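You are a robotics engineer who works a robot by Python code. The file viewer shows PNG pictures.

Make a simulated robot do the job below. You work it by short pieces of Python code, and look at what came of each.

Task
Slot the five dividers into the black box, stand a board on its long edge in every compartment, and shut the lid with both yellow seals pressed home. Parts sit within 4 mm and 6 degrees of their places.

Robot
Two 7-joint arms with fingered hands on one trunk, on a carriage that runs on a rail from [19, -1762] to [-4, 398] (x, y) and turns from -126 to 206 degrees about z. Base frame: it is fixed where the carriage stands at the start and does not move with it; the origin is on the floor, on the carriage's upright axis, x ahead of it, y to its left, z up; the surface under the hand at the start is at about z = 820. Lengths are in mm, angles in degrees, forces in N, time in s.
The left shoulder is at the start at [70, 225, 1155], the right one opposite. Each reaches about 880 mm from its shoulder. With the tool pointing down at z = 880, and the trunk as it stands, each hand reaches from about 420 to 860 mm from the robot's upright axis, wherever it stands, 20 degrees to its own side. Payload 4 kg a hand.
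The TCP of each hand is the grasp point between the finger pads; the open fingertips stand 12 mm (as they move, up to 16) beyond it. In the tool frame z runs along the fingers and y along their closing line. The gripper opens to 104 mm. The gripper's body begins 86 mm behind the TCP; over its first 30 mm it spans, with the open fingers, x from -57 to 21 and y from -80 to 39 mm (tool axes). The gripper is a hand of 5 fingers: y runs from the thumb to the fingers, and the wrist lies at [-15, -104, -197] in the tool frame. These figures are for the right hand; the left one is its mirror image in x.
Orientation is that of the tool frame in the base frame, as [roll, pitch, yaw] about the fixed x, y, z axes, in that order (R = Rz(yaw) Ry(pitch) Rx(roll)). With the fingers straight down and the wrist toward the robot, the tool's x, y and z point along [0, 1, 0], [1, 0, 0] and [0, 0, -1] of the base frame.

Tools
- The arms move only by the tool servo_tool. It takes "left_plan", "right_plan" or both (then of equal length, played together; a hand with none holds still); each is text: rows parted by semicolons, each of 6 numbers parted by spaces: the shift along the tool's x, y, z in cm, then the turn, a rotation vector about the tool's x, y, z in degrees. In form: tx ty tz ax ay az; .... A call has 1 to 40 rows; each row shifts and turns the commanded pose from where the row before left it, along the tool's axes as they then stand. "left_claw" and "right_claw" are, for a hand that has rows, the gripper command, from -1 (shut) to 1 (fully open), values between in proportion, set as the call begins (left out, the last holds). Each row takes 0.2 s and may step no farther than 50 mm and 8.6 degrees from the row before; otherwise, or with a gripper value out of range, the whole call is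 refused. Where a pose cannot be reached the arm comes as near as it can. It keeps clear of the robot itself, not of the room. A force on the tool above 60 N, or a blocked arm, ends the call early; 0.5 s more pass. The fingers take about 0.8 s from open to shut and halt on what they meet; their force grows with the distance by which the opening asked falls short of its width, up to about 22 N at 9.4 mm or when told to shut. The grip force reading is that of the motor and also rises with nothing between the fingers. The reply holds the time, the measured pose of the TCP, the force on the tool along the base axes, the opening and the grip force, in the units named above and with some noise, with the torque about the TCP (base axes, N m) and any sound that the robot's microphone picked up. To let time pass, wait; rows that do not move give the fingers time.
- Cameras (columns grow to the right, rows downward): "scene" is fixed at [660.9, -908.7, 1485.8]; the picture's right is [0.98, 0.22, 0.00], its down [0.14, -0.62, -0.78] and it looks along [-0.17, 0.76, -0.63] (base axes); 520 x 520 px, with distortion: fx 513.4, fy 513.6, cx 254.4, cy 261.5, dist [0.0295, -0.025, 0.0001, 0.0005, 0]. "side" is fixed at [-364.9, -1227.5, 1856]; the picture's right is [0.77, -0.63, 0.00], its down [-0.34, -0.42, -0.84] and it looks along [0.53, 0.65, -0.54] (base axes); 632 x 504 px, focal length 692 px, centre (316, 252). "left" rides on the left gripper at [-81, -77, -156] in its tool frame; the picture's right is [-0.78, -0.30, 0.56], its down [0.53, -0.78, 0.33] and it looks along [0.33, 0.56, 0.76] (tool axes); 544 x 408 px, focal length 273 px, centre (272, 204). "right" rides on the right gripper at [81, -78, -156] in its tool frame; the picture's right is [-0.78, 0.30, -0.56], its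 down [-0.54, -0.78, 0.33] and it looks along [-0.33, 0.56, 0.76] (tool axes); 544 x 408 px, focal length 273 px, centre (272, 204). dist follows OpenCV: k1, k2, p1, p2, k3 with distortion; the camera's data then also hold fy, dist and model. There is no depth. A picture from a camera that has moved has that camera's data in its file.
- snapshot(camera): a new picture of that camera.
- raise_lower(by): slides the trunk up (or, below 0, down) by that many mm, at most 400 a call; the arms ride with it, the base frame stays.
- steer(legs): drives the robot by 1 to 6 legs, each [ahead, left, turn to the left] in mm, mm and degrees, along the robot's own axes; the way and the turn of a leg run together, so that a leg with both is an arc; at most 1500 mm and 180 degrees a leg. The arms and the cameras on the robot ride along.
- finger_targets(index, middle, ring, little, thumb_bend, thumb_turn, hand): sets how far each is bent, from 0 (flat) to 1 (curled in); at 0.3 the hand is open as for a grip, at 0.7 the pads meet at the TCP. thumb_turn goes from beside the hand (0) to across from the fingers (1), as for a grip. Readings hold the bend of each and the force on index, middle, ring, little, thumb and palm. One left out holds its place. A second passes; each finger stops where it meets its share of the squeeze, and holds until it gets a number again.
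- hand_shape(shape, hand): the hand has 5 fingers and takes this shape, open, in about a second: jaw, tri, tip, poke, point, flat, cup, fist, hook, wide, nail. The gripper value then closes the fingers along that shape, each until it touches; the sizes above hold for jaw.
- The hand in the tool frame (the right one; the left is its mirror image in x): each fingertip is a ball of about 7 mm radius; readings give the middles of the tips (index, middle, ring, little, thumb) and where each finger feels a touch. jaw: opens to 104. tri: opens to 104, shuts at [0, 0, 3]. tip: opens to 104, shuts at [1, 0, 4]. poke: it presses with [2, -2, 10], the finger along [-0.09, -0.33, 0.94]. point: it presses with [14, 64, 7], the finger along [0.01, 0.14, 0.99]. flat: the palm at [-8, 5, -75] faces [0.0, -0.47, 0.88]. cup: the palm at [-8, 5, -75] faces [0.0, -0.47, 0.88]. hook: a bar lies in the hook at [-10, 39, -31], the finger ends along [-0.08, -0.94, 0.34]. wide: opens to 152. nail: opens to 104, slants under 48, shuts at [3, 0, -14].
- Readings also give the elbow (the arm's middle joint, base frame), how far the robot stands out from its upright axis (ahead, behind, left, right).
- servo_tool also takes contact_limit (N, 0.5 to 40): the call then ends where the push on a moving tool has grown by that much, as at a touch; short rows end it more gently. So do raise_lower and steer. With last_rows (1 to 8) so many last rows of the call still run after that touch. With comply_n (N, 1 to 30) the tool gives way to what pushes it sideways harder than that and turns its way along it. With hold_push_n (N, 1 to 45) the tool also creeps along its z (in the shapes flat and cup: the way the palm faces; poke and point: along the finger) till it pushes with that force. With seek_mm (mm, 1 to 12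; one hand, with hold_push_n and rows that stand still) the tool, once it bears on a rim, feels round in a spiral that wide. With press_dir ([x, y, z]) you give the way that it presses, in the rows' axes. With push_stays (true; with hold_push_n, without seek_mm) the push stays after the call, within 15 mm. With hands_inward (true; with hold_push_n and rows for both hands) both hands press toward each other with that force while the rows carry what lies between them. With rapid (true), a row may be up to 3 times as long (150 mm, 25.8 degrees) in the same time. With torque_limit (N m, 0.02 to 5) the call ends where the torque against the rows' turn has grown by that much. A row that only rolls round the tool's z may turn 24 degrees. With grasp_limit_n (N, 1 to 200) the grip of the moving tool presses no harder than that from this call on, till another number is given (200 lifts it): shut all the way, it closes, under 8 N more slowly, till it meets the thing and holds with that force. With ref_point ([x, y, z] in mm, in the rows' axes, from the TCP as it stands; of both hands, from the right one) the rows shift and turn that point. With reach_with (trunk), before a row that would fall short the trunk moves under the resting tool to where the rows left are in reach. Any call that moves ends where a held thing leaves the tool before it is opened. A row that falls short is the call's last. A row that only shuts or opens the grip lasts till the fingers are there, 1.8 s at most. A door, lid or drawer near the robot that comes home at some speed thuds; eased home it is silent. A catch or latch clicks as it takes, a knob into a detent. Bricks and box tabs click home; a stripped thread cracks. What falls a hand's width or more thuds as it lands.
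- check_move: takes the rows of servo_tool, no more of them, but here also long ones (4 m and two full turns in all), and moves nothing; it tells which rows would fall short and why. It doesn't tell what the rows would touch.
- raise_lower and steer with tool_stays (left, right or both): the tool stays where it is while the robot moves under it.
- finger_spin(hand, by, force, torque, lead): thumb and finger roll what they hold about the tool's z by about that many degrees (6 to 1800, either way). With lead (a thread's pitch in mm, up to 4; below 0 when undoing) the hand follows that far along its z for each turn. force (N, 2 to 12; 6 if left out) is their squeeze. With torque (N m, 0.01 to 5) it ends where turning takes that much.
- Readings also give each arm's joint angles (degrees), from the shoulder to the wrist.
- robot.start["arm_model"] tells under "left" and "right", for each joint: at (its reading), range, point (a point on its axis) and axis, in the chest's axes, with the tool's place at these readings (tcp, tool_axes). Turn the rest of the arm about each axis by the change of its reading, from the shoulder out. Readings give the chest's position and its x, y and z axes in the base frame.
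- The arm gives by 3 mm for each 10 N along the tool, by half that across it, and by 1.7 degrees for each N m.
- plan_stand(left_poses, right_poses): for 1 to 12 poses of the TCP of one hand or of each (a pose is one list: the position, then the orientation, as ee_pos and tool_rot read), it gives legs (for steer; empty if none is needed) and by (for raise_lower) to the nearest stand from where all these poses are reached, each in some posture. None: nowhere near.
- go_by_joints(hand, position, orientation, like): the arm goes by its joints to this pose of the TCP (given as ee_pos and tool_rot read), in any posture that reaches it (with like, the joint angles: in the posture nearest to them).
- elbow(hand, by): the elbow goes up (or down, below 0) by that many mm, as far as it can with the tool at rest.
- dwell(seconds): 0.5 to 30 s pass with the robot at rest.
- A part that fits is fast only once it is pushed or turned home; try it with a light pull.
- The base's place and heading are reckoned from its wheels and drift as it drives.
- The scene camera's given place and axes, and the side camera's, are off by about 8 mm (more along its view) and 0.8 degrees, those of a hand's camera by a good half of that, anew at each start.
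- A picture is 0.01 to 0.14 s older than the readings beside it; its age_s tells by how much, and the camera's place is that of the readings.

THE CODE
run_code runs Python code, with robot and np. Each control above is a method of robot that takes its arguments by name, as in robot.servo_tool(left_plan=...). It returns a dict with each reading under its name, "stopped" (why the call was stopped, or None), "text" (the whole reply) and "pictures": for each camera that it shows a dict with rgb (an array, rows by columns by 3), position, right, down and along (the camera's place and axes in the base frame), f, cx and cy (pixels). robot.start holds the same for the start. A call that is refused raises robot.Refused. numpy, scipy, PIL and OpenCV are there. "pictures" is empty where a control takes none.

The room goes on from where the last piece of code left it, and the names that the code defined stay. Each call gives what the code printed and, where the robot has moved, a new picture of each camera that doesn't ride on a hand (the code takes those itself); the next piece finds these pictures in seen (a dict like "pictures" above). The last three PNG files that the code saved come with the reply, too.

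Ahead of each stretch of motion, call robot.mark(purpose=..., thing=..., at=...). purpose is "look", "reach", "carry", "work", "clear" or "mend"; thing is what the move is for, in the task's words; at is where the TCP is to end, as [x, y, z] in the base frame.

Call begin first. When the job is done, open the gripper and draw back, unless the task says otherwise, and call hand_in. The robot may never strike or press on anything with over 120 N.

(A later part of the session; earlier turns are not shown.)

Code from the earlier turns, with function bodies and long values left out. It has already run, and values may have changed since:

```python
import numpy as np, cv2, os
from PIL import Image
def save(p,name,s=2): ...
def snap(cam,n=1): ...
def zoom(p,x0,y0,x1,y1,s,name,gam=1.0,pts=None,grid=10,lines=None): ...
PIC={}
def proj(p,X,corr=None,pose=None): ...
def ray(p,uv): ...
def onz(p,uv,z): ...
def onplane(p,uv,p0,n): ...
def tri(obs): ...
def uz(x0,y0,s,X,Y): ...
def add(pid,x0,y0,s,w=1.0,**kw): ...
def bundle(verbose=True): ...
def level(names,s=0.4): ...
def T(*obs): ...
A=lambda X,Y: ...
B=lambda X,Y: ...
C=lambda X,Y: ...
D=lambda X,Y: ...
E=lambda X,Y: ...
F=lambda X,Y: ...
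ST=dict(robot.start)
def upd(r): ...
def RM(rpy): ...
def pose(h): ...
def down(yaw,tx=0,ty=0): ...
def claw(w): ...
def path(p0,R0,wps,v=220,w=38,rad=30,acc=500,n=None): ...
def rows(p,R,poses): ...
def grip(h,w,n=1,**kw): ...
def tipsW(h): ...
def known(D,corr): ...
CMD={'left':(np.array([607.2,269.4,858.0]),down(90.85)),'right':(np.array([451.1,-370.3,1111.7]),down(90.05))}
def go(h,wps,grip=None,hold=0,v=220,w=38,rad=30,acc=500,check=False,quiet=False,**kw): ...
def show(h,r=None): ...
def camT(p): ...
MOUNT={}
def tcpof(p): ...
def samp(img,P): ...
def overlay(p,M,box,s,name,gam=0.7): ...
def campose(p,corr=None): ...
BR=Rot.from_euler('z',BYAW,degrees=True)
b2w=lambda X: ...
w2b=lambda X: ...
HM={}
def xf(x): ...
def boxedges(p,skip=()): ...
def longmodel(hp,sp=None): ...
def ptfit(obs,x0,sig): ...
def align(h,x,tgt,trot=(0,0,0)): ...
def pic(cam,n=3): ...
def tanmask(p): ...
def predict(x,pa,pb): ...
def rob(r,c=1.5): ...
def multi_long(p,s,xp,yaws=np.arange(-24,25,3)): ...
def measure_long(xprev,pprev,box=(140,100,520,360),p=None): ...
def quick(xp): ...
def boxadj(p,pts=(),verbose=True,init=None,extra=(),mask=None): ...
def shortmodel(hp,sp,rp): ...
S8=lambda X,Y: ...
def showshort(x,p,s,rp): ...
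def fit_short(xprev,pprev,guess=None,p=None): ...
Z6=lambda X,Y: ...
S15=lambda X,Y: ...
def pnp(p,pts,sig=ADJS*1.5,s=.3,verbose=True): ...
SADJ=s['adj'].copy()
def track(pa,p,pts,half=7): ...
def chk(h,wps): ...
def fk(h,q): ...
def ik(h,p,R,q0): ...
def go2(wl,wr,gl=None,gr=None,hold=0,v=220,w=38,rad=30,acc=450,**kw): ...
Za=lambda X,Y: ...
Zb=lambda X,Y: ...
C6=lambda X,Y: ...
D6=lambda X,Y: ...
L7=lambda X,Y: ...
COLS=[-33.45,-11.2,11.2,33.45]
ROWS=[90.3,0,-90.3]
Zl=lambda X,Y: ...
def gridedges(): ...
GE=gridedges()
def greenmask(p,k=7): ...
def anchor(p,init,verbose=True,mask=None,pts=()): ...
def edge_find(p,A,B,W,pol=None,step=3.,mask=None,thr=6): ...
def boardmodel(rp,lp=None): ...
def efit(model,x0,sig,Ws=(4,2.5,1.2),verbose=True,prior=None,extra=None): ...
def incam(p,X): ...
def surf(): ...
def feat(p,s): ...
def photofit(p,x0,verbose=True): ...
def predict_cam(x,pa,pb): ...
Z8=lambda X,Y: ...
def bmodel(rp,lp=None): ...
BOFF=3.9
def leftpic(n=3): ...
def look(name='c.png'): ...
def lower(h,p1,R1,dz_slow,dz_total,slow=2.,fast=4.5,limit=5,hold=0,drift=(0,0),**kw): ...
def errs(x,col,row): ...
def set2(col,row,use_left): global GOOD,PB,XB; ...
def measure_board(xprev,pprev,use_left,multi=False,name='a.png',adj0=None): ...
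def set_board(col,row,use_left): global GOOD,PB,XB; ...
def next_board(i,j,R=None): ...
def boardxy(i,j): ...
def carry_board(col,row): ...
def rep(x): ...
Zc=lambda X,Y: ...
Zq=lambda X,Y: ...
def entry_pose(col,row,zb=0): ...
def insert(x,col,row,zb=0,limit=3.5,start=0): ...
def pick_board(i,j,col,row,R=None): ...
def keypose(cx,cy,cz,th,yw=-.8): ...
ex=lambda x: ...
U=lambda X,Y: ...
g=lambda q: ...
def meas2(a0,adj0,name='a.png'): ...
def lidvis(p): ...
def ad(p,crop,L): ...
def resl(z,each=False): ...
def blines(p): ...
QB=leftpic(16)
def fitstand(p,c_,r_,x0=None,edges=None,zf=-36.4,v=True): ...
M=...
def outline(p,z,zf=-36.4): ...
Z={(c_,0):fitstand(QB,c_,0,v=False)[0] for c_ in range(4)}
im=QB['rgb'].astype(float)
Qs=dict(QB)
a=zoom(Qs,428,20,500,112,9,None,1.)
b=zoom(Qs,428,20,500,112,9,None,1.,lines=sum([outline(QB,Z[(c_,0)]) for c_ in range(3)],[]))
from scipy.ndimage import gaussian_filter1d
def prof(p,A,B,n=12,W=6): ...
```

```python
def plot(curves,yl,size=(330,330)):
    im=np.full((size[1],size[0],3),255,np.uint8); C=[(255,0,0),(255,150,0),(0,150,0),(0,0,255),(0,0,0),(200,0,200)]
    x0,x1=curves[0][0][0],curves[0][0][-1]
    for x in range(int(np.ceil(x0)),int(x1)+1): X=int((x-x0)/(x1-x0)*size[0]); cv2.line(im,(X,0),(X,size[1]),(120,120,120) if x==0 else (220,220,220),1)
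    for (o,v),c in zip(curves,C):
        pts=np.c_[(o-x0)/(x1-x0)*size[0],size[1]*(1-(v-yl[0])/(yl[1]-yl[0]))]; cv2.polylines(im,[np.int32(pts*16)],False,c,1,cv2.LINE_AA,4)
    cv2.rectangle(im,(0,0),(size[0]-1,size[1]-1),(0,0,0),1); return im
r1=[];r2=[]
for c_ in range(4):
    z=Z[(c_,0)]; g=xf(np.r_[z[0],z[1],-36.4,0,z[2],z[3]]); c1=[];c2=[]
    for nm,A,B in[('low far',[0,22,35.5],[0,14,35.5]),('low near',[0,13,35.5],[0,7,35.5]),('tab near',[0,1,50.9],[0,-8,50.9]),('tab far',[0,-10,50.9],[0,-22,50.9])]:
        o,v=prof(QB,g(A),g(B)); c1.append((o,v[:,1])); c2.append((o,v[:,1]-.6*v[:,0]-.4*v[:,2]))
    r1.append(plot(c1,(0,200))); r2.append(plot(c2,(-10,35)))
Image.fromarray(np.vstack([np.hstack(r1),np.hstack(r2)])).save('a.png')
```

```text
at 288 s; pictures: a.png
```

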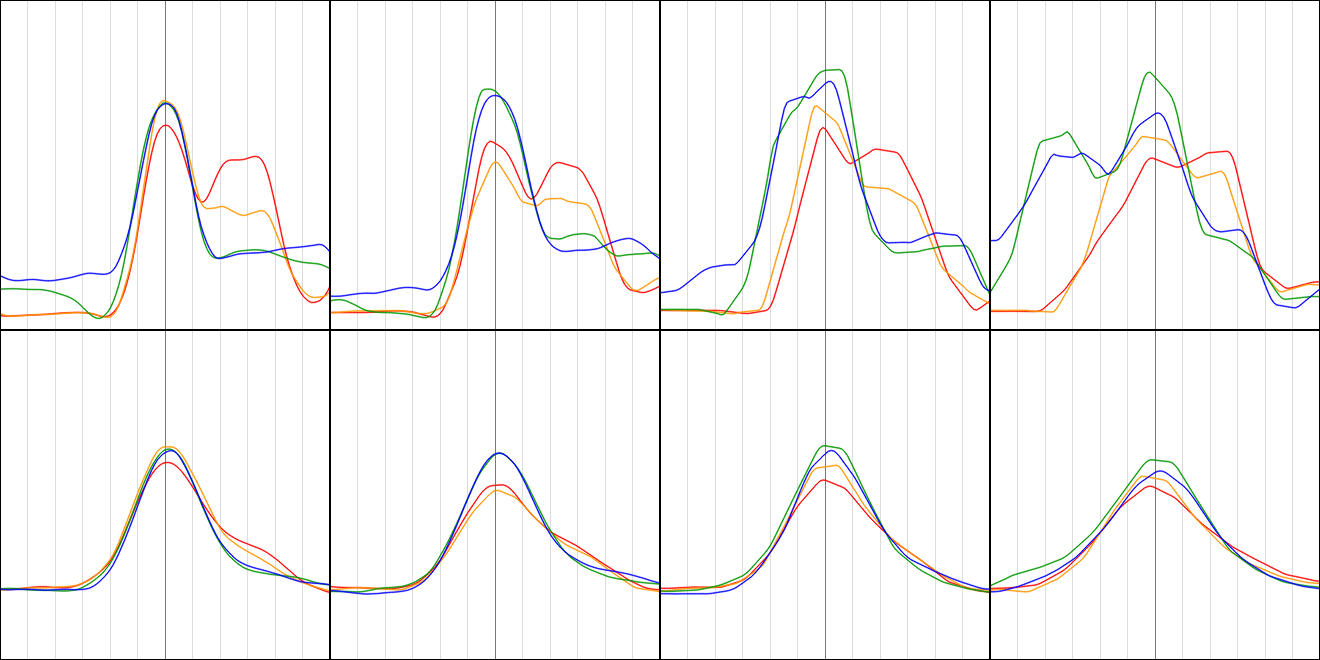

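```python
def virt(h,pos,R):
    m,M=MOUNT[h]; Rc=(R*M).as_matrix(); p=dict(QB); p['position']=np.array(pos)+R.apply(m); p['right'],p['down'],p['along']=Rc.T; p['adj']=np.zeros(6); return p
for psi,tb in [(0,(80,70,70)),(-10,(65,60,65)),(-20,(50,60,65)),(-10,(65,30,60)),(-20,(50,20,60)),(-30,(30,60,60))]:
    R=down(psi); p=virt('left',b2w(tb),R); 
    P=[b2w([x,y,10]) for y in(130,50,-40,-133) for x in(-33,37)]; uv=proj(p,P); sc=np.linalg.norm(proj(p,np.array(P)+[1,0,0])-uv,axis=1)
    print(psi,tb,np.round(w2b(p['position'])),np.round(uv).astype(int).tolist(),np.round(sc[::2],2))
print(chk('left',[(b2w([65,30,60]),down(-10)),(b2w([-20,80,40]),down(-30)),(b2w([-20,80,16]),down(-30)),(b2w([0,-100,40]),down(-30)),(b2w([0,-100,16]),down(-30))])[:400])
```

```text
0 (80, 70, 70) [  0. 146. 225.] [[504, 268], [396, 315], [423, 173], [344, 221], [364, 105], [304, 150], [324, 59], [276, 100]] [1.9 1.5 1.2 1. ]
-10 (65, 60, 65) [ -0. 149. 220.] [[487, 258], [394, 323], [394, 177], [327, 235], [330, 122], [279, 171], [286, 84], [246, 127]] [1.8 1.4 1.1 0.9]
-20 (50, 60, 65) [  1. 159. 220.] [[460, 243], [387, 321], [365, 182], [311, 246], [298, 140], [257, 192], [253, 111], [220, 155]] [1.6 1.2 1.  0.8]
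-10 (65, 30, 60) [ -0. 119. 215.] [[540, 301], [428, 371], [423, 200], [346, 262], [346, 135], [290, 188], [296, 92], [253, 138]] [2.1 1.5 1.2 0.9]
-20 (50, 20, 60) [  1. 119. 215.] [[533, 288], [442, 379], [405, 206], [342, 278], [322, 154], [275, 211], [268, 120], [231, 168]] [1.9 1.4 1.1 0.9]
-30 (30, 60, 60) [ -1. 166. 215.] [[432, 240], [377, 330], [335, 194], [293, 265], [268, 163], [234, 219], [222, 141], [194, 188]] [1.5 1.2 0.9 0.8]
every row is in reach
left fingertips at the last pose, as now bent (base frame): [[525.0, -212.0, 872.0], [540.0, -221.0, 872.0], [569.0, -205.0, 932.0], [579.0, -208.0, 938.0], [555.0, -178.0, 873.0]]
at 288 s; pictures: scene, side
```

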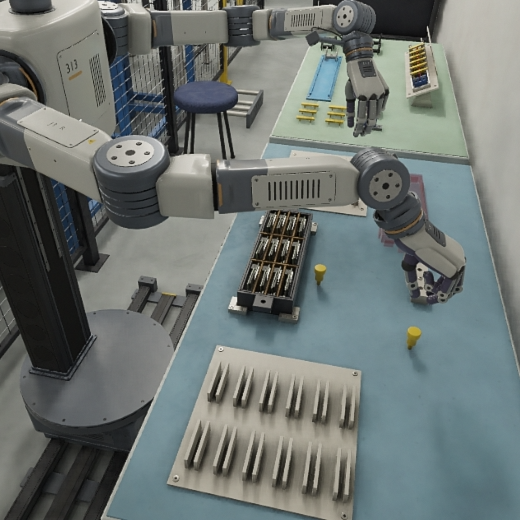

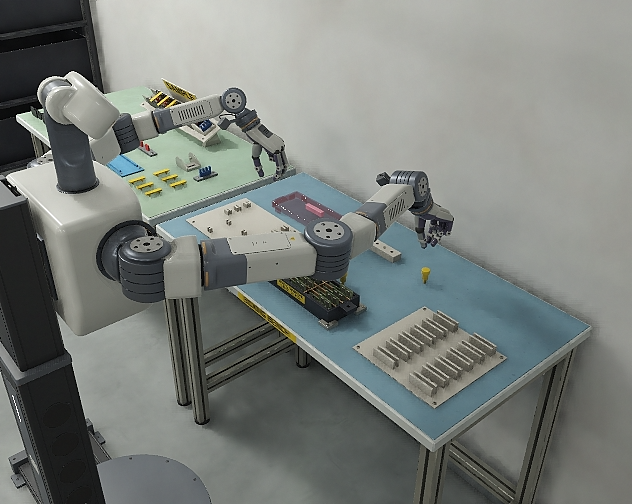

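```python
t=b2w([72,45,62]); robot.mark(purpose='mend',thing='leaning boards',at=list(t))
go('left',[(t,down(-5))],hold=1,v=200,acc=400,grip=12)
q=pic('left',10); anchor(q,QB['adj'],verbose=2); QM=q; save(q,'a.png')
```

```text
left t 290.1 pos [612.2, -53.0, 923.8] rot [-179.6, 0.3, -4.7] F [-0.8, -0.2, -0.6] T [0.01, 0.01, -0.02] w 11.7 ff [0.0, 0.1, 0.0, 0.1, 0.0, 0.0] stop None
adj [-0.43, -4.75, -1.34, -0.25, -0.09, 0.33] n 389 mad 0.20 [(12, -1.3), (28, -1.0), (20, -0.8), (14, -0.0), (6, 0.2), (6, -0.1), (6, 0.0), (18, -1.0), (47, 0.2), (27, -0.0), (19, -0.2), (45, 0.2), (26, 0.1), (18, 0.0), (43, 0.3), (25, 0.2), (18, 0.2), (1, 1.3), (1, 0.6), (1, -0.0), (3, 0.1), (2, 0.1), (3, 0.4)]
at 290 s; pictures: scene, side, a.png
```

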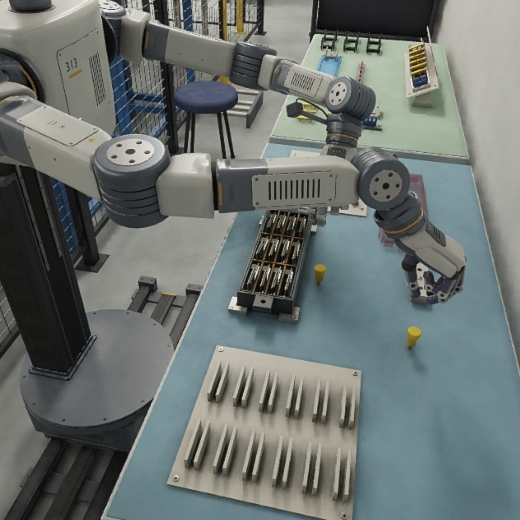

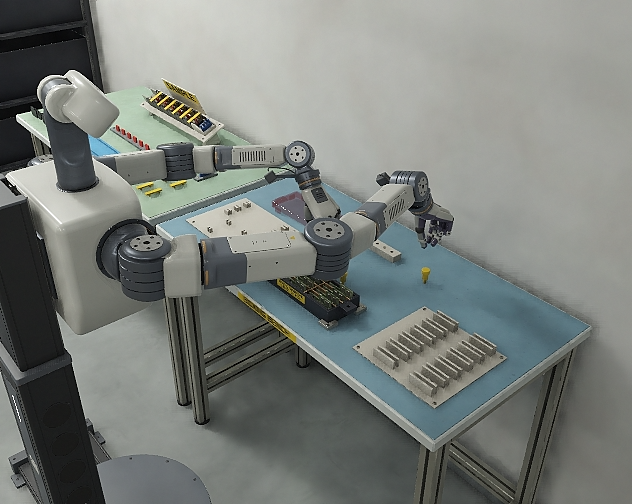

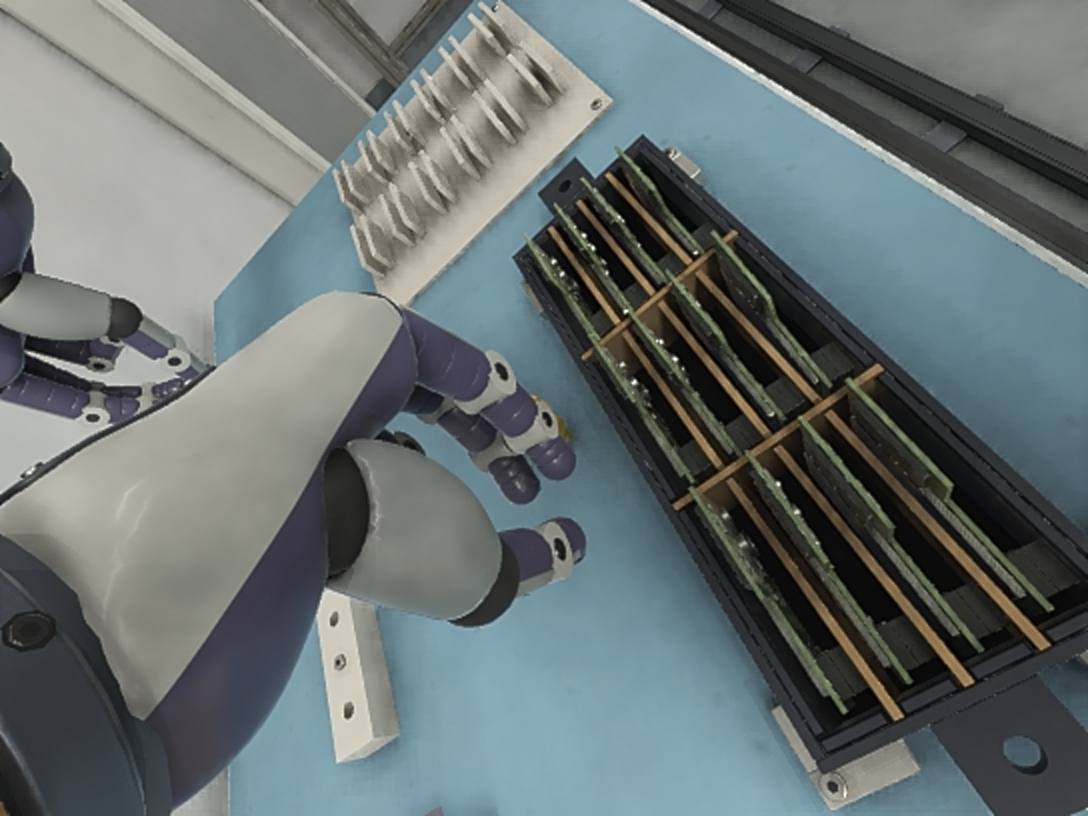

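```python
M=[]; ZM={}
for r_ in range(3):
    for c_ in range(4):
        z,m=fitstand(QM,c_,r_,x0=np.array([COLS[c_]+4.3,ROWS[r_]+.5,-5,-1.2])); M+=m; ZM[(c_,r_)]=z
overlay(QM,M,(335,170,544,370),6,'a.png',.6); overlay(QM,M,(250,60,430,250),6,'b.png',.6);
```

```text
0 0 x-centre 4.8 lean -4.8 yaw -1.1 conn top -8.6 shield bot 8.9 7.6 tab end -0.2 [21, 2, 22] [0.1 0.1 0.1]
1 0 x-centre 5.7 lean -7.7 yaw -1.5 conn top -9.0 shield bot 9.8 8.0 tab end -2.2 [20, 2, 21] [0.1 0.3 0.2]
2 0 x-centre 5.6 lean -7.7 yaw -1.3 conn top -9.2 shield bot 9.6 8.0 tab end -2.2 [19, 2, 20] [0.1 0.1 0.3]
3 0 x-centre 3.1 lean -2.3 yaw 0.0 conn top -9.6 shield bot 6.7 6.7 tab end 1.1 [19, 2, 19] [0.1 0.1 0.1]
0 1 x-centre 4.1 lean -5.7 yaw -4.0 conn top -7.9 shield bot 10.0 5.1 tab end -3.9 [12, 2, 13] [0.  0.1 0.1]
1 1 x-centre 4.4 lean -4.7 yaw -1.0 conn top -9.0 shield bot 8.5 7.3 tab end -0.5 [12, 2, 13] [0.1 0.1 0.1]
2 1 x-centre 5.1 lean -4.8 yaw 0.7 conn top -9.3 shield bot 8.2 9.0 tab end 1.4 [11, 2, 12] [0.1 0.1 0.1]
3 1 x-centre 5.5 lean -5.5 yaw 0.6 conn top -9.3 shield bot 8.5 9.3 tab end 1.1 [11, 2, 12] [0.1 0.2 0.1]
0 2 x-centre 4.2 lean -3.8 yaw -1.9 conn top -8.1 shield bot 8.9 6.6 tab end -0.6 [8, 2, 7] [0.1 0.2 0.1]
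1 2 x-centre 4.7 lean -4.0 yaw 0.1 conn top -9.0 shield bot 8.1 8.2 tab end 1.1 [8, 2, 8] [0.1 0.1 0.2]
2 2 x-centre 5.7 lean -7.1 yaw -0.6 conn top -9.1 shield bot 9.4 8.6 tab end -1.0 [7, 2, 8] [0.  0.1 0.1]
3 2 x-centre 2.5 lean -1.4 yaw -0.5 conn top -9.4 shield bot 6.5 5.9 tab end 1.0 [7, 2, 8] [0.1 0.1 0.1]
at 290 s; pictures: a.png, b.png
```

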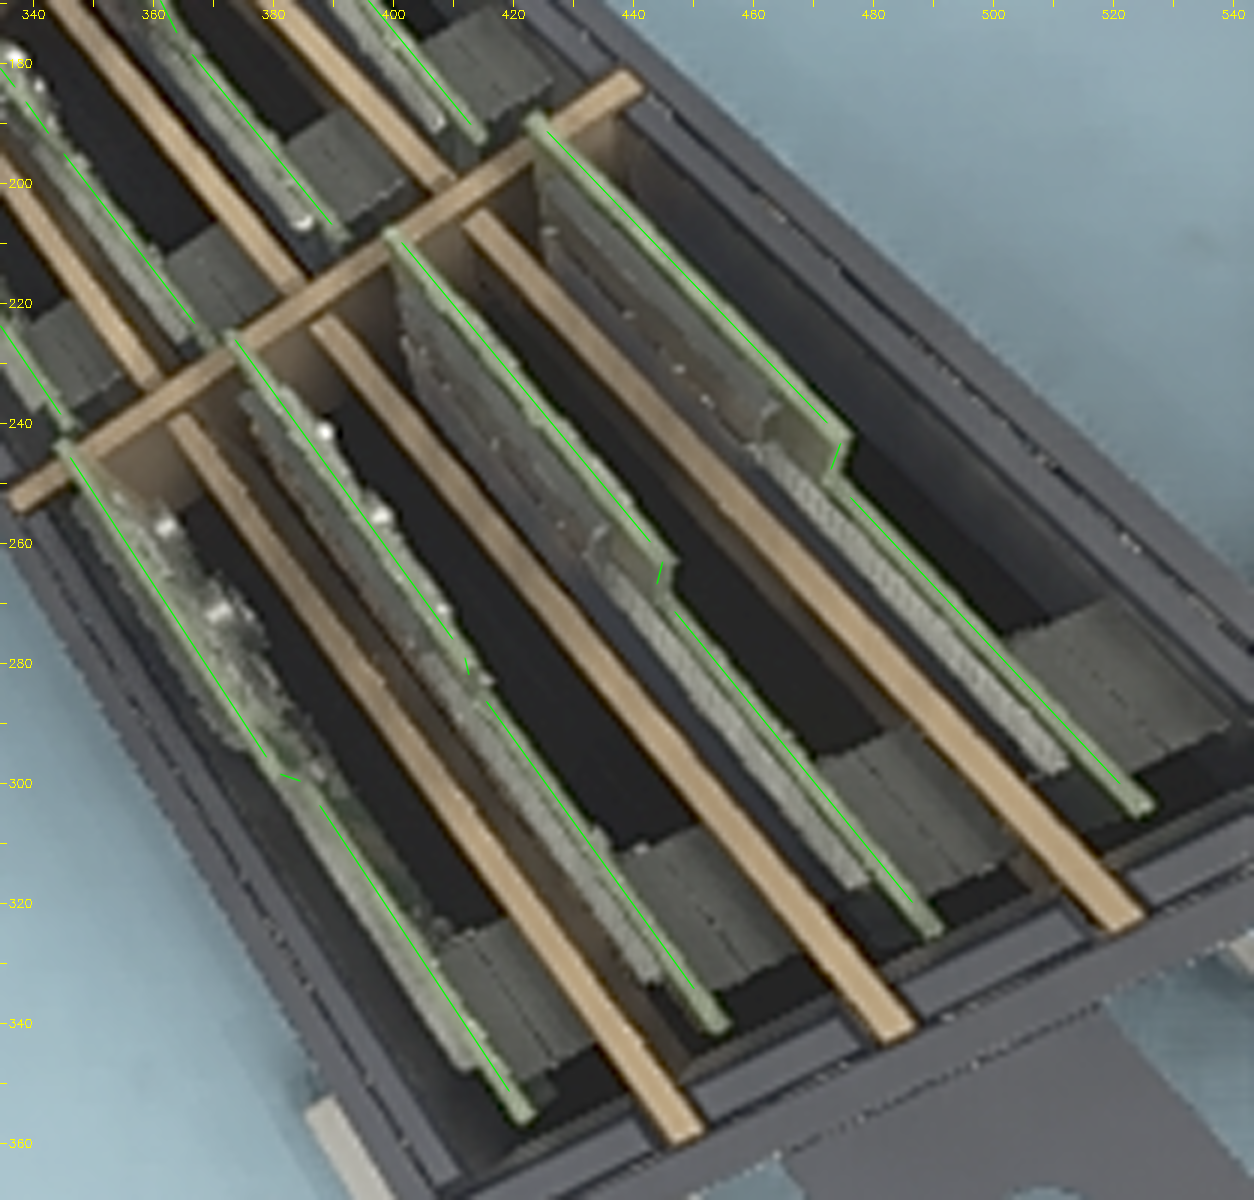

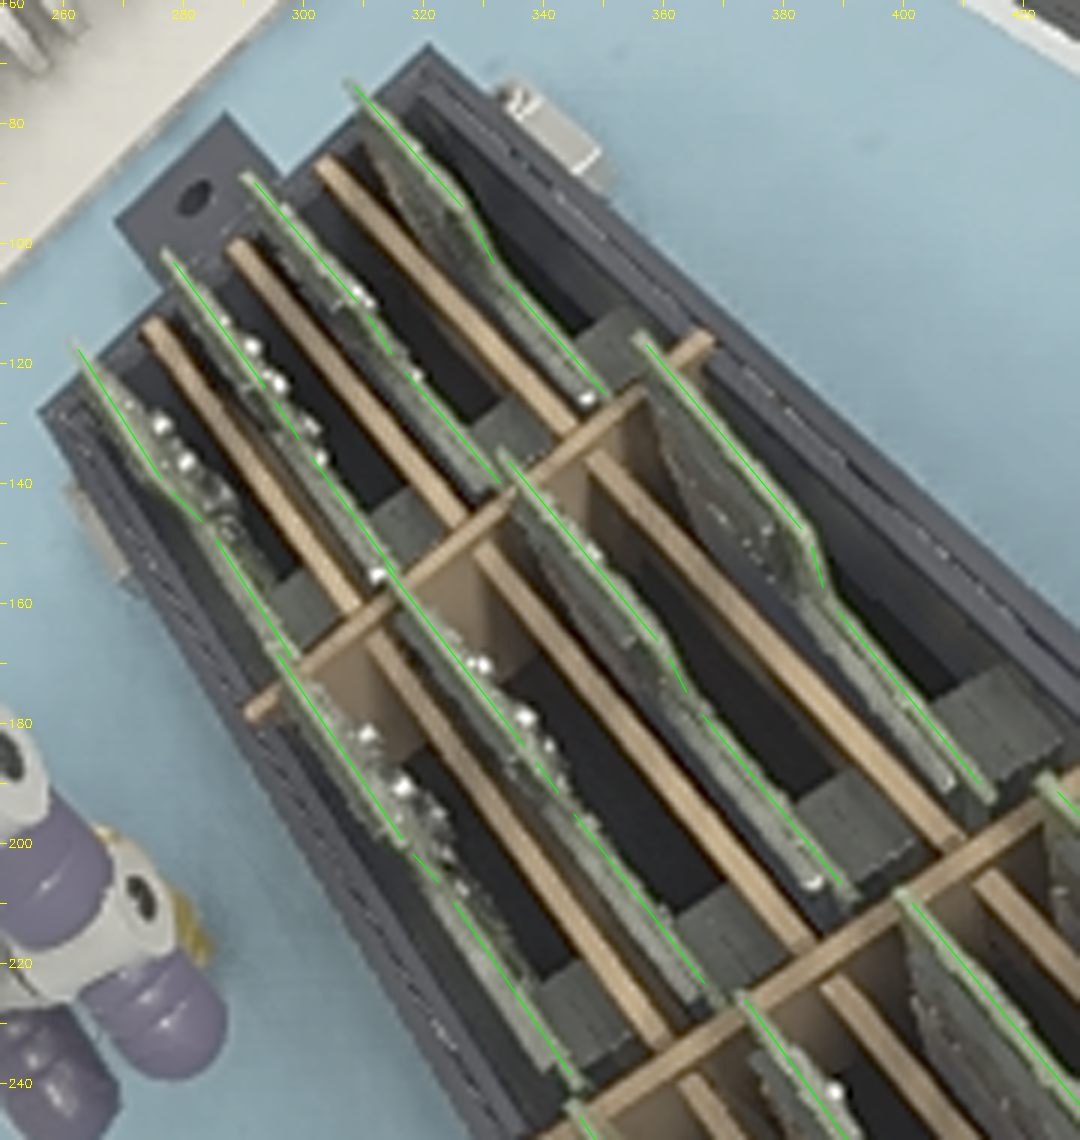

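```python
def fit2(ps,c_,r_,z0):
    E=[([0,40,35.5],[0,7,35.5]),([0,2,50.9],[0,-41,50.9])]
    full=lambda z:np.r_[z[0],z[1],-36.4+z[4],0,z[2],z[3]]
    def model(z):
        g=xf(full(z)); return [(p,g(A),g(B),'r',None,1) for p in ps for A,B in E]
    z=efit(model,np.r_[z0,0],[4,1,8,4,.3],Ws=(2,1.5),verbose=False); return z
def scan(p,z,ys=np.arange(39,-42,-4.)):
    g=xf(np.r_[z[0],z[1],-36.4,0,z[2],z[3]]); out=[]
    for y in ys:
        if 1<y<8: out.append('  | '); continue
        h=35.5 if y>4 else 50.9; o,v=prof(p,g([0,y+2,h]),g([0,y-2,h]),n=6,W=3); gr=gaussian_filter1d(v[:,1]-.6*v[:,0]-.4*v[:,2],3)
        i=np.argmax(gr); w=np.clip(gr-.7*gr[i],0,None); out.append('%4.1f'%((w*o).sum()/w.sum()))
    return ' '.join(out)
for k in ZM: print(k,np.round(ZM[k][2:],1),scan(QM,ZM[k]))
print(np.round(fit2([QM,QB],3,1,ZM[(3,1)]),1),np.round(fit2([QM,QB],2,1,ZM[(2,1)]),1))
im=QM['rgb'].astype(float); Qs=dict(QM); Qs['rgb']=np.clip((im-15)*2.6,0,255).astype(np.uint8)
L=[]
for k in[(3,0),(3,1),(3,2)]:
    z=ZM[k]; g=xf(np.r_[z[0],z[1],-36.4,0,z[2],z[3]]); L+=[proj(QM,[g([-.8,-42.5,0]),g([-.8,20,0])]),proj(QM,[g([-.8,-42.5,0]),g([-.8,-42.5,50])])]
Image.fromarray(np.hstack([zoom(Qs,285,160,365,260,8,None,1.),zoom(Qs,285,160,365,260,8,None,1.,lines=L)])).save('a.png')
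```

```text
(0, 0) [-4.8 -1.1]  0.1  0.2  0.2  0.2  0.2  0.2  0.2  0.2   |    |   0.1  0.2  0.2  0.1  0.2  0.2  0.2  0.3  0.2  0.3  0.3
(1, 0) [-7.7 -1.5]  0.2  0.2  0.2  0.2  0.2  0.2  0.2  0.3   |    |   0.2  0.3  0.2  0.2  0.2  0.2  0.2  0.2  0.2  0.2  0.3
(2, 0) [-7.7 -1.3]  0.2  0.2  0.2  0.2  0.1  0.1  0.1  0.1   |    |   0.2  0.2  0.2  0.2  0.2  0.2  0.1  0.0  0.1  0.2  0.4
(3, 0) [-2.3  0. ]  0.0  0.0  0.1  0.1  0.1  0.0  0.0  0.1   |    |  -0.2 -0.1 -0.1 -0.1 -0.2 -0.2 -0.2 -0.2 -0.1 -0.1 -0.1
(0, 1) [-5.7 -4. ]  0.1  0.1  0.2  0.3  0.3  0.1  0.2  0.2   |    |   0.2  0.1  0.1  0.2  0.1  0.1  0.2  0.3  0.2  0.3  0.1
(1, 1) [-4.7 -1. ]  0.1  0.2  0.2  0.1  0.1  0.2  0.1  0.2   |    |   0.2  0.2  0.2  0.2  0.3  0.2  0.2  0.3  0.3  0.3  1.3
(2, 1) [-4.8  0.7]  0.1  0.0  0.1  0.1  0.1  0.2  0.3  0.2   |    |   0.0  0.1  0.2  0.1  0.1  0.2  0.2  0.3  0.2 -0.1 -0.6
(3, 1) [-5.5  0.6] -0.1 -0.2 -0.1 -0.1 -0.2 -0.1 -0.2 -0.2   |    |   0.2  0.1  0.2  0.2  0.1  0.1  0.0  0.1  0.1 -0.5 -1.2
(0, 2) [-3.8 -1.9] -0.0  0.0  0.1  0.1  0.0  0.1  0.2  0.4   |    |   0.1  0.1  0.2  0.2  0.1  0.1  0.2  0.2  0.2  0.2  0.0
(1, 2) [-4.   0.1] -2.2 -0.6  0.0  0.0  0.1  0.1  0.1  0.3   |    |   0.4  0.2  0.2  0.1  0.2  0.2  0.2  0.3  0.3  0.2  0.2
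(2, 2) [-7.1 -0.6]  0.3  0.1 -0.0  0.0  0.0  0.0  0.2  0.4   |    |   0.2  0.3  0.2  0.3  0.3  0.2  0.3  0.3  0.3  0.3  0.3
(3, 2) [-1.4 -0.5]  0.8  0.4 -0.2 -0.2 -0.2 -0.2 -0.3 -0.1   |    |   0.2  0.2  0.2  0.2  0.2  0.3  0.4  0.4  0.4  0.9  0.4
[38.5  0.2 -5.1  0.4  0.1] [16.5  0.5 -5.   0.7  0. ]
at 290 s; pictures: a.png
```

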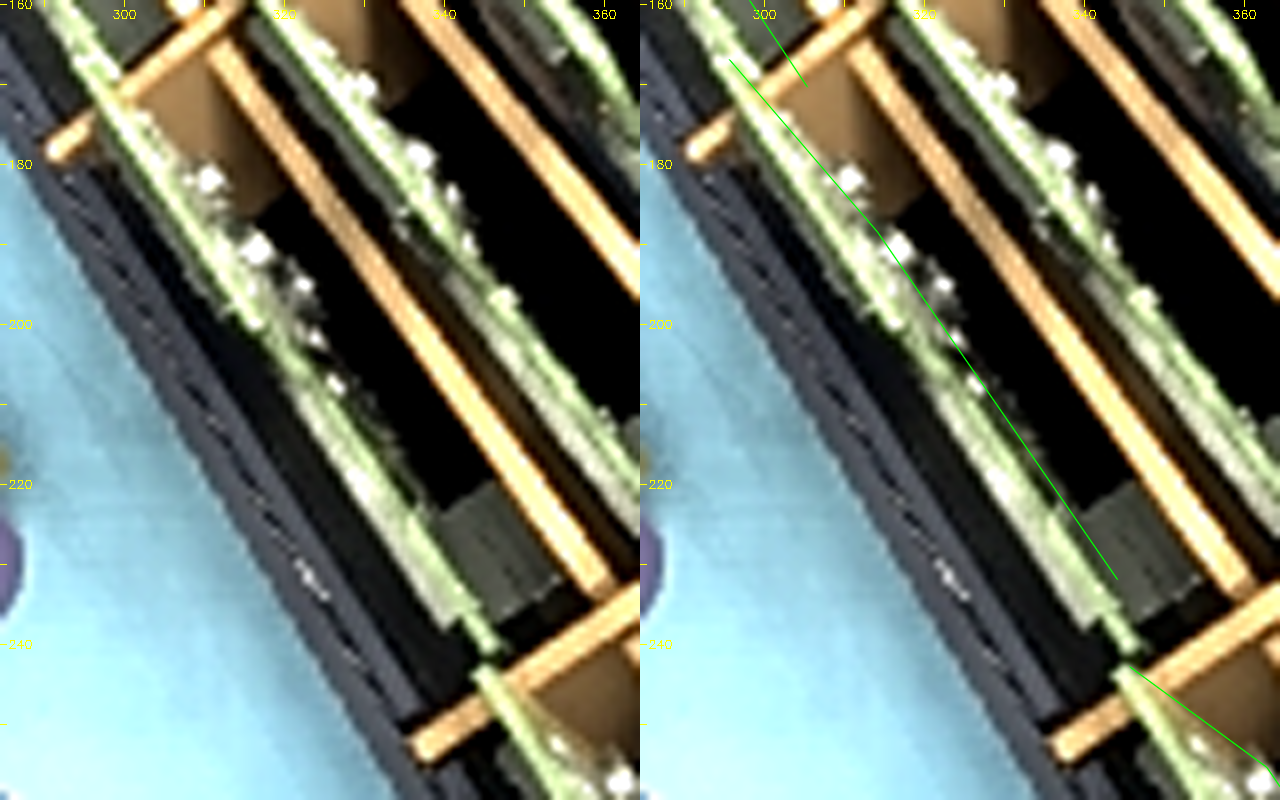

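```python
r=upd(robot.hand_shape(shape='poke',hand='left')); show('left',r); print(ST['left_fingertips'],ST['left_bend'])
q=pic('left',4); save(q,'a.png')
```

```text
left t 291.7 pos [612.3, -52.5, 923.8] rot [-179.6, 0.3, -4.7] F [-0.5, 0.6, -0.7] T [0.01, 0.01, 0.01] w 0.1 ff [0.1, 0.0, 0.0, 0.1, 0.1, 0.0] stop None
[[-2.0, 2.8, 4.1], [8.6, -4.3, -41.6], [25.5, -7.1, -48.8], [37.8, -9.4, -55.1], [-12.3, 0.2, -37.3]] [0.7, 0.9, 0.91, 0.91, 1.0, 0.91]
at 292 s; pictures: scene, side, a.png
```

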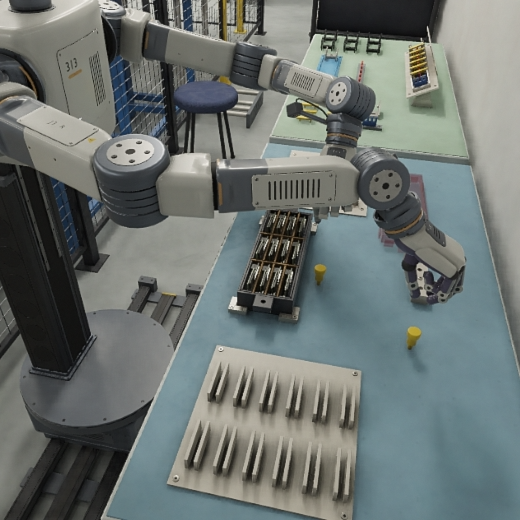

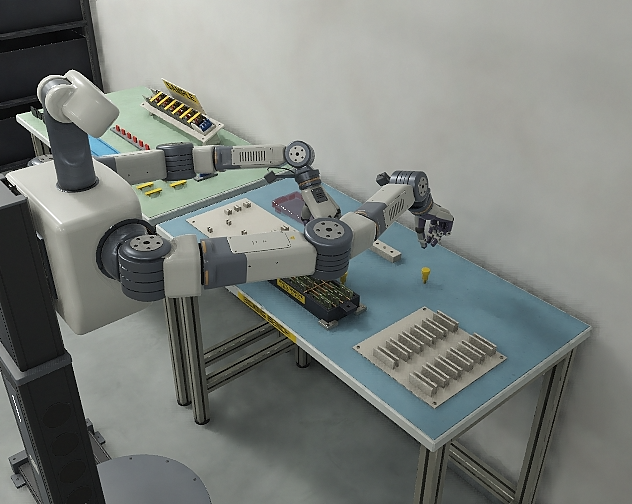

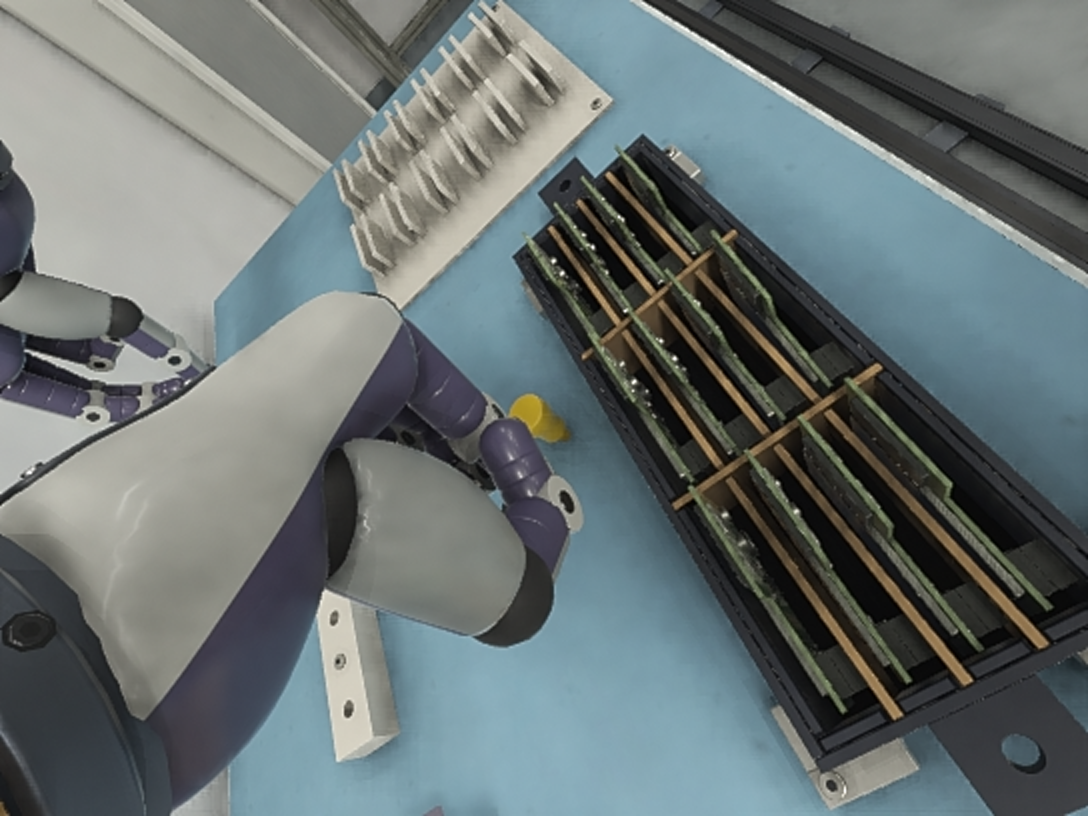

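```python
HMT=HM['left'].copy(); m=np.zeros(HMT.shape,np.uint8); cv2.fillPoly(m,[np.int32([[190,140],[240,170],[272,205],[297,238],[296,270],[283,315],[255,330],[170,310],[150,200]])],1); HMP=HMT|m.astype(bool)
def tipcam(h,tip):
    m,M=MOUNT[h]; return M.inv().apply(np.array(tip)-m)
tp=QM['tips']; print(tp); L=[]
for k in(0,1,4):
    c=tipcam('left',tp[k]); L.append((272+273*c[0]/c[2],204+273*c[1]/c[2],273*7/c[2]))
print(np.round(L,1))
a=zoom(QM,240,205,305,290,11,None,.7)
for u,v,r_ in L: cv2.circle(a,(int(((u-240+.5)*11)*16),int(((v-205+.5)*11)*16)),int(r_*11*16),(0,255,0),1,cv2.LINE_AA,4)
Image.fromarray(a).save('a.png'); print(QM['cx'],QM['cy'],QM['f'])
```

```text
[[ -7.9  12.9   4.4]
 [  8.9  13.5   3.8]
 [ 25.7  -6.7 -55.4]
 [ 37.   -7.9 -61.8]
 [ -0.1 -14.5   3.3]]
[[280.5 236.    9.8]
 [261.8 246.4   9.5]
 [283.3 276.2  10.5]]
272.0 204.0 273.4
at 292 s; pictures: a.png
```

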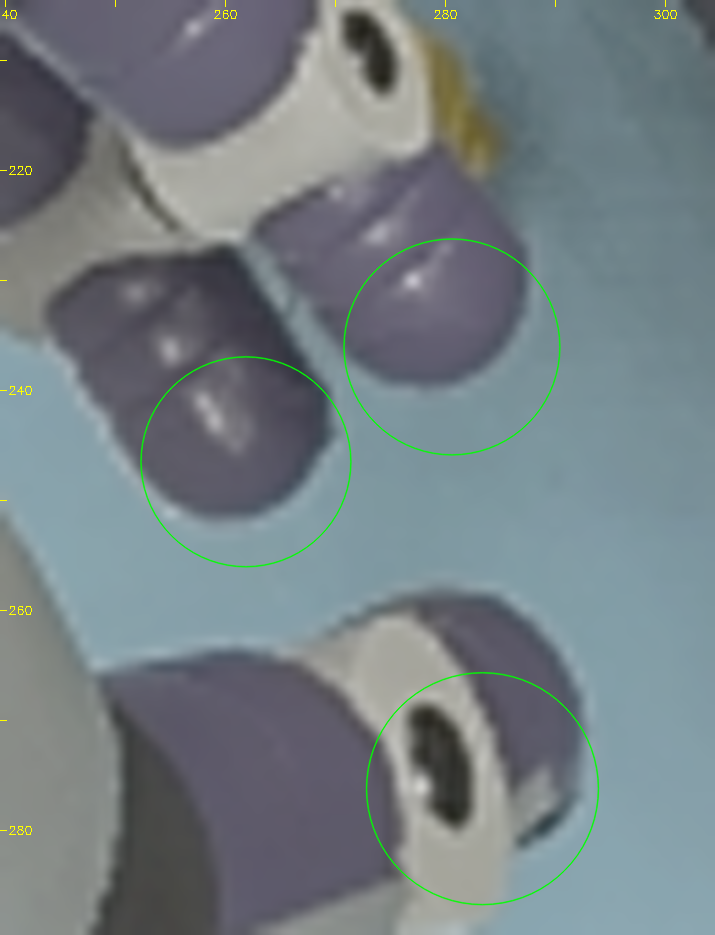

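```python
TIPD=np.array([-1.5,-4.0,1.5])
def tipbox(q): t,R=campose(q); return w2b(t+R@(tipcam('left',q['tips'][0])+TIPD))
def lpic(adj,n=4):
    q=pic('left',n); sv=HM['left']; HM['left']=HMP; mad=anchor(q,adj); HM['left']=sv; q['tip']=tipbox(q); print('tip',q['tip']); return q
def tipgo(q,tgt,R=None):
    """commanded pose that takes the fingertip to tgt (box frame), measured from picture q"""
    p0,R0=q['cmd']; R=R0 if R is None else R; a=b2w(q['tip']); D=R*R0.inv(); tc=q['tcp'][0]
    return p0+(b2w(tgt)+D.apply(tc-a)-tc),R
q=lpic(QM['adj']); q['cmd']=CMD['left']
RK=down(-22); tp,_=tipgo(q,[-21,73,31],RK); print(tp)
robot.mark(purpose='mend',thing='leaning boards',at=list(tp))
go('left',[(tp+[6,0,12],RK),(tp,RK)],hold=1,v=120,acc=300,rad=12)
q=lpic(q['adj']); q['cmd']=CMD['left']; s=pic('scene',6); s['adj']=SADJ
zoom(s,255,185,320,250,12,'b.png',.6,pts=proj(s,[b2w(q['tip'])])); save(q,'a.png')
```

```text
adj [-0.98, -4.53, -1.18, -0.21, 0.04, 0.27] n 395 mad 0.21 
tip [68.1 40.7 60.9]
[524.1 -21.8 894.6]
left t 293.6 pos [527.4, -23.2, 892.2] rot [-179.9, 0.0, -21.8] F [0.7, -1.0, 0.1] T [0.05, 0.04, -0.01] w 0.1 ff [0.0, 0.0, 0.0, 0.1, 0.1, 0.0] stop None
adj [0.66, -2.76, -0.94, -0.11, -0.07, 0.08] n 125 mad 0.32 
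tip [-17.   75.4  29.5]
at 294 s; pictures: scene, side, b.png, a.png
```

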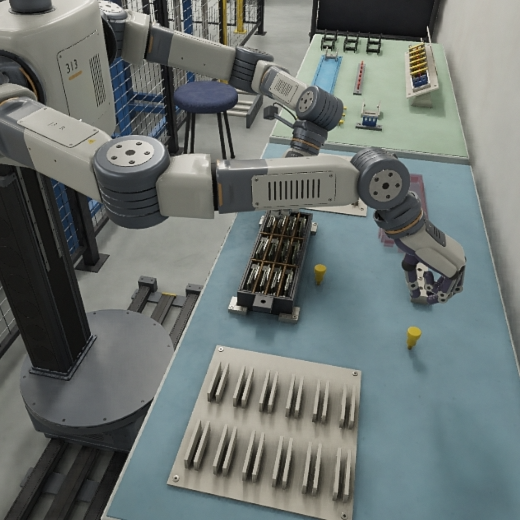

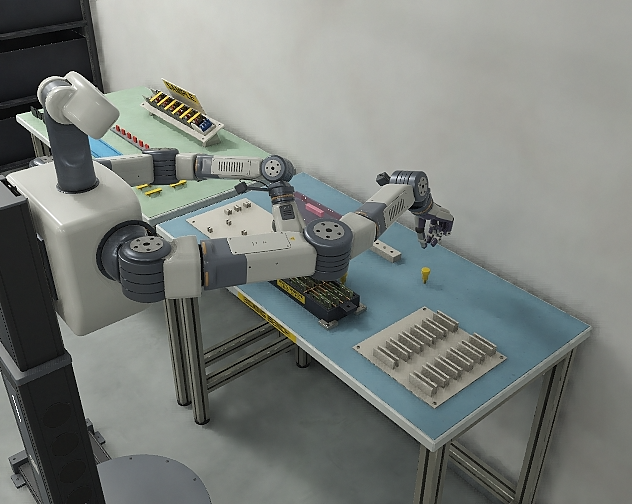

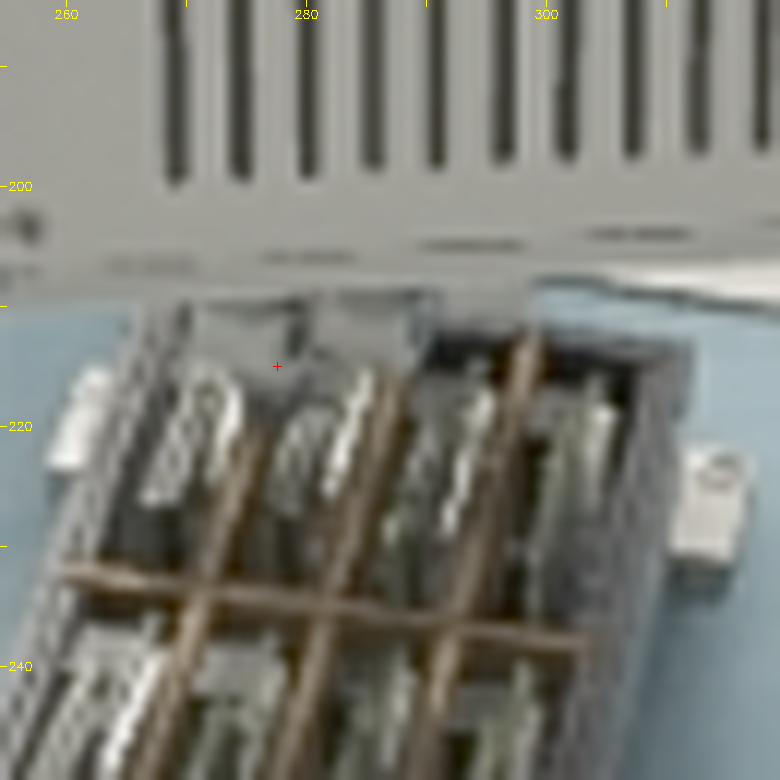

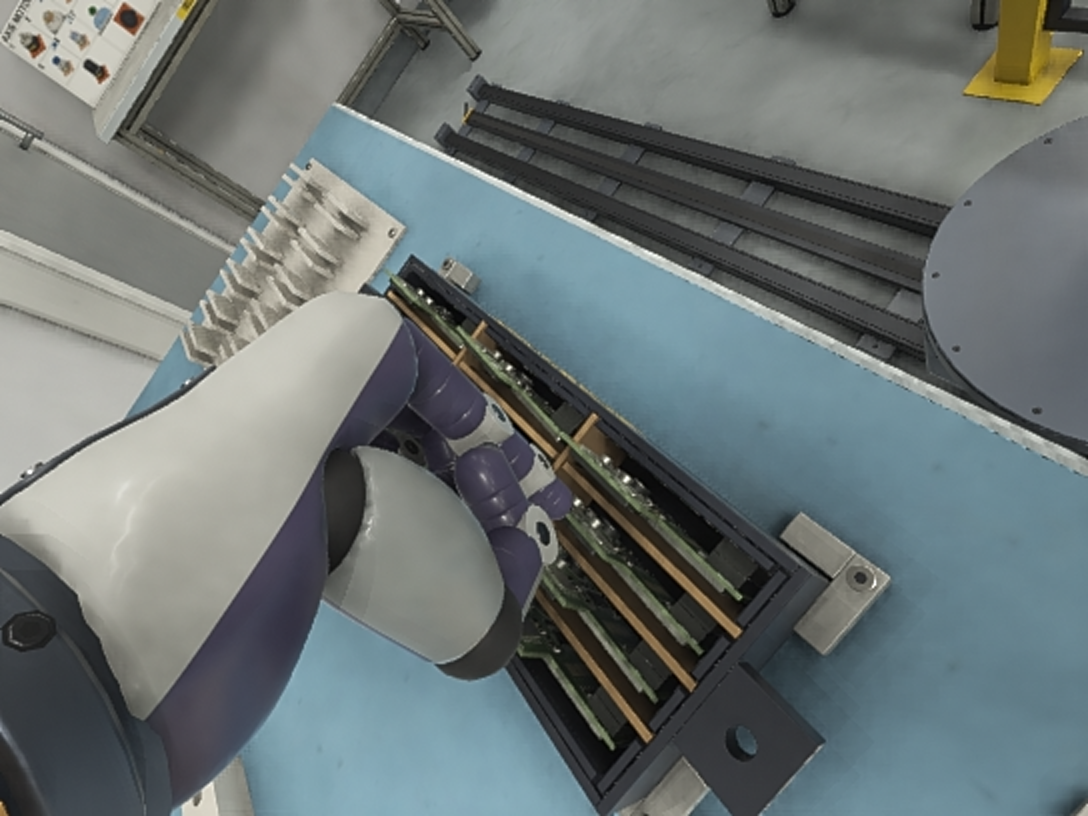

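```python
m=np.zeros(HMT.shape,np.uint8); cv2.fillPoly(m,[np.int32([[0,200],[100,175],[165,140],[200,145],[255,195],[289,243],[287,262],[277,290],[263,332],[240,345],[165,305],[160,340],[90,408],[0,408]])],1); HMP=m.astype(bool)
q=lpic(q['adj'],6); q['cmd']=CMD['left']; print(q['tips'],ST['left_bend'])
L=[proj(q,[b2w(A),b2w(B)]) for A,B,_ in GE]
for c_ in range(4):
    z=ZM[(c_,0)]; g=xf(np.r_[z[0],z[1],-36.4,0,z[2],z[3]]); L+=[proj(q,[g([0,40,35.5]),g([0,4,35.5])]),proj(q,[g([0,4,50.9]),g([0,-42,50.9])])]
a=zoom(q,250,200,400,380,6,None,.6,lines=L); uv=proj(q,[b2w(q['tip'])])[0]
cv2.circle(a,(int(((uv[0]-250+.5)*6)*16),int(((uv[1]-200+.5)*6)*16)),int(9.8*6*16),(255,0,0),1,cv2.LINE_AA,4); Image.fromarray(a).save('a.png')
```

```text
adj [1.11, -1.72, -0.32, 0.06, -0.15, 0.01] n 137 mad 0.31 
tip [-16.7  75.3  28.6]
[[ -1.9   0.9   3.4]
 [  8.9  -3.5 -47.4]
 [ 25.6  -7.3 -54.9]
 [ 37.6  -8.3 -61.9]
 [ -6.3  -3.2 -40.9]] [0.71, 0.93, 0.95, 0.96, 1.0, 1.0]
at 294 s; pictures: a.png
```

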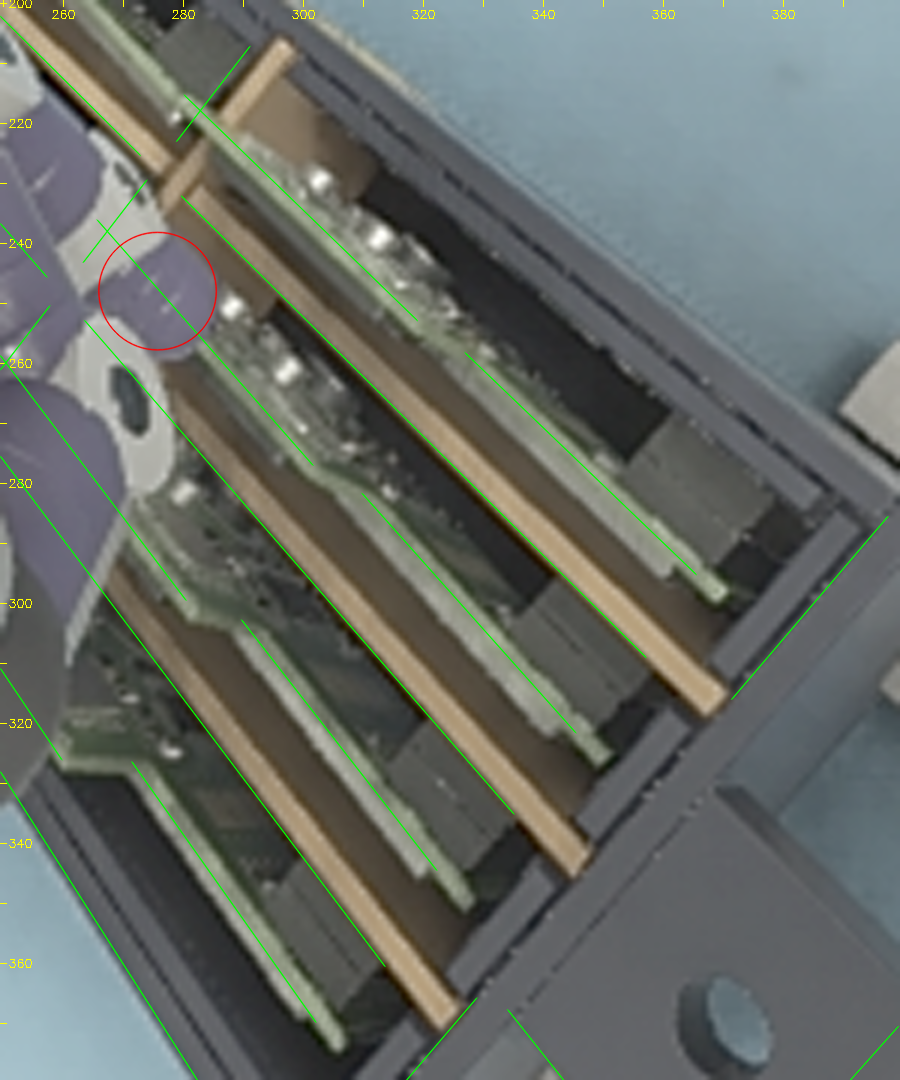

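```python
U=lambda X,Y:np.array(uz(250,200,6,X,Y))
GE0=list(GE); GE=[e for e in GE0 if not(abs(e[0][1]-142.7)<.1 and abs(e[1][1]-142.7)<.1)]
t3=[1/3]*3
GE+=[((-26,46.7,.5),(-43,46.7,.5),[-1/3]*3)] if False else []
pts=[(b2w([0,157.4,.5]),U(723,1020)),(b2w([-46.2,45.15,.5]),U(287,44)),(b2w([-22.3,138,.5]),U(717,705)),(b2w([0,138,.5]),U(581,866))]
sv=HM['left']; HM['left']=HMP; anchor(q,[-.7,-4.6,-1.3,-.23,0,.3],pts=pts,verbose=2); HM['left']=sv
print([np.round(proj(q,X)[0]-uv,1) for X,uv in pts]); TIPD=TIPD+[0,.8,0]; q['tip']=tipbox(q); print(q['tip'])
L=[proj(q,[b2w(A),b2w(B)]) for A,B,_ in GE0]
for c_ in range(4):
    z=ZM[(c_,0)]; g=xf(np.r_[z[0],z[1],-36.4,0,z[2],z[3]]); L+=[proj(q,[g([0,40,35.5]),g([0,4,35.5])]),proj(q,[g([0,4,50.9]),g([0,-42,50.9])])]
a=zoom(q,250,200,400,380,6,None,.6,lines=L); uv=proj(q,[b2w(q['tip'])])[0]
cv2.circle(a,(int(((uv[0]-250+.5)*6)*16),int(((uv[1]-200+.5)*6)*16)),int(9.8*6*16),(255,0,0),1,cv2.LINE_AA,4); Image.fromarray(a).save('a.png')
print(w2b(pose('left')[0]+pose('left')[1].apply(q['tips'][0])))
```

```text
adj [-1.64, -4.58, 2.84, -0.27, 0.09, 0.17] n 136 mad 0.36 [(23, -1.2), (3, -0.0), (12, -0.8), (12, -0.2), (34, -0.3), (26, 0.1), (22, 0.4), (3, -0.1), (1, -0.8)]
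[array([0.6, 1.8]), array([-0.3,  0.1]), array([-0.6, -0.5]), array([-0.6, -0.6])]
[-15.9  71.8  27.8]
[-14.3  74.   26.3]
at 294 s; pictures: a.png
```

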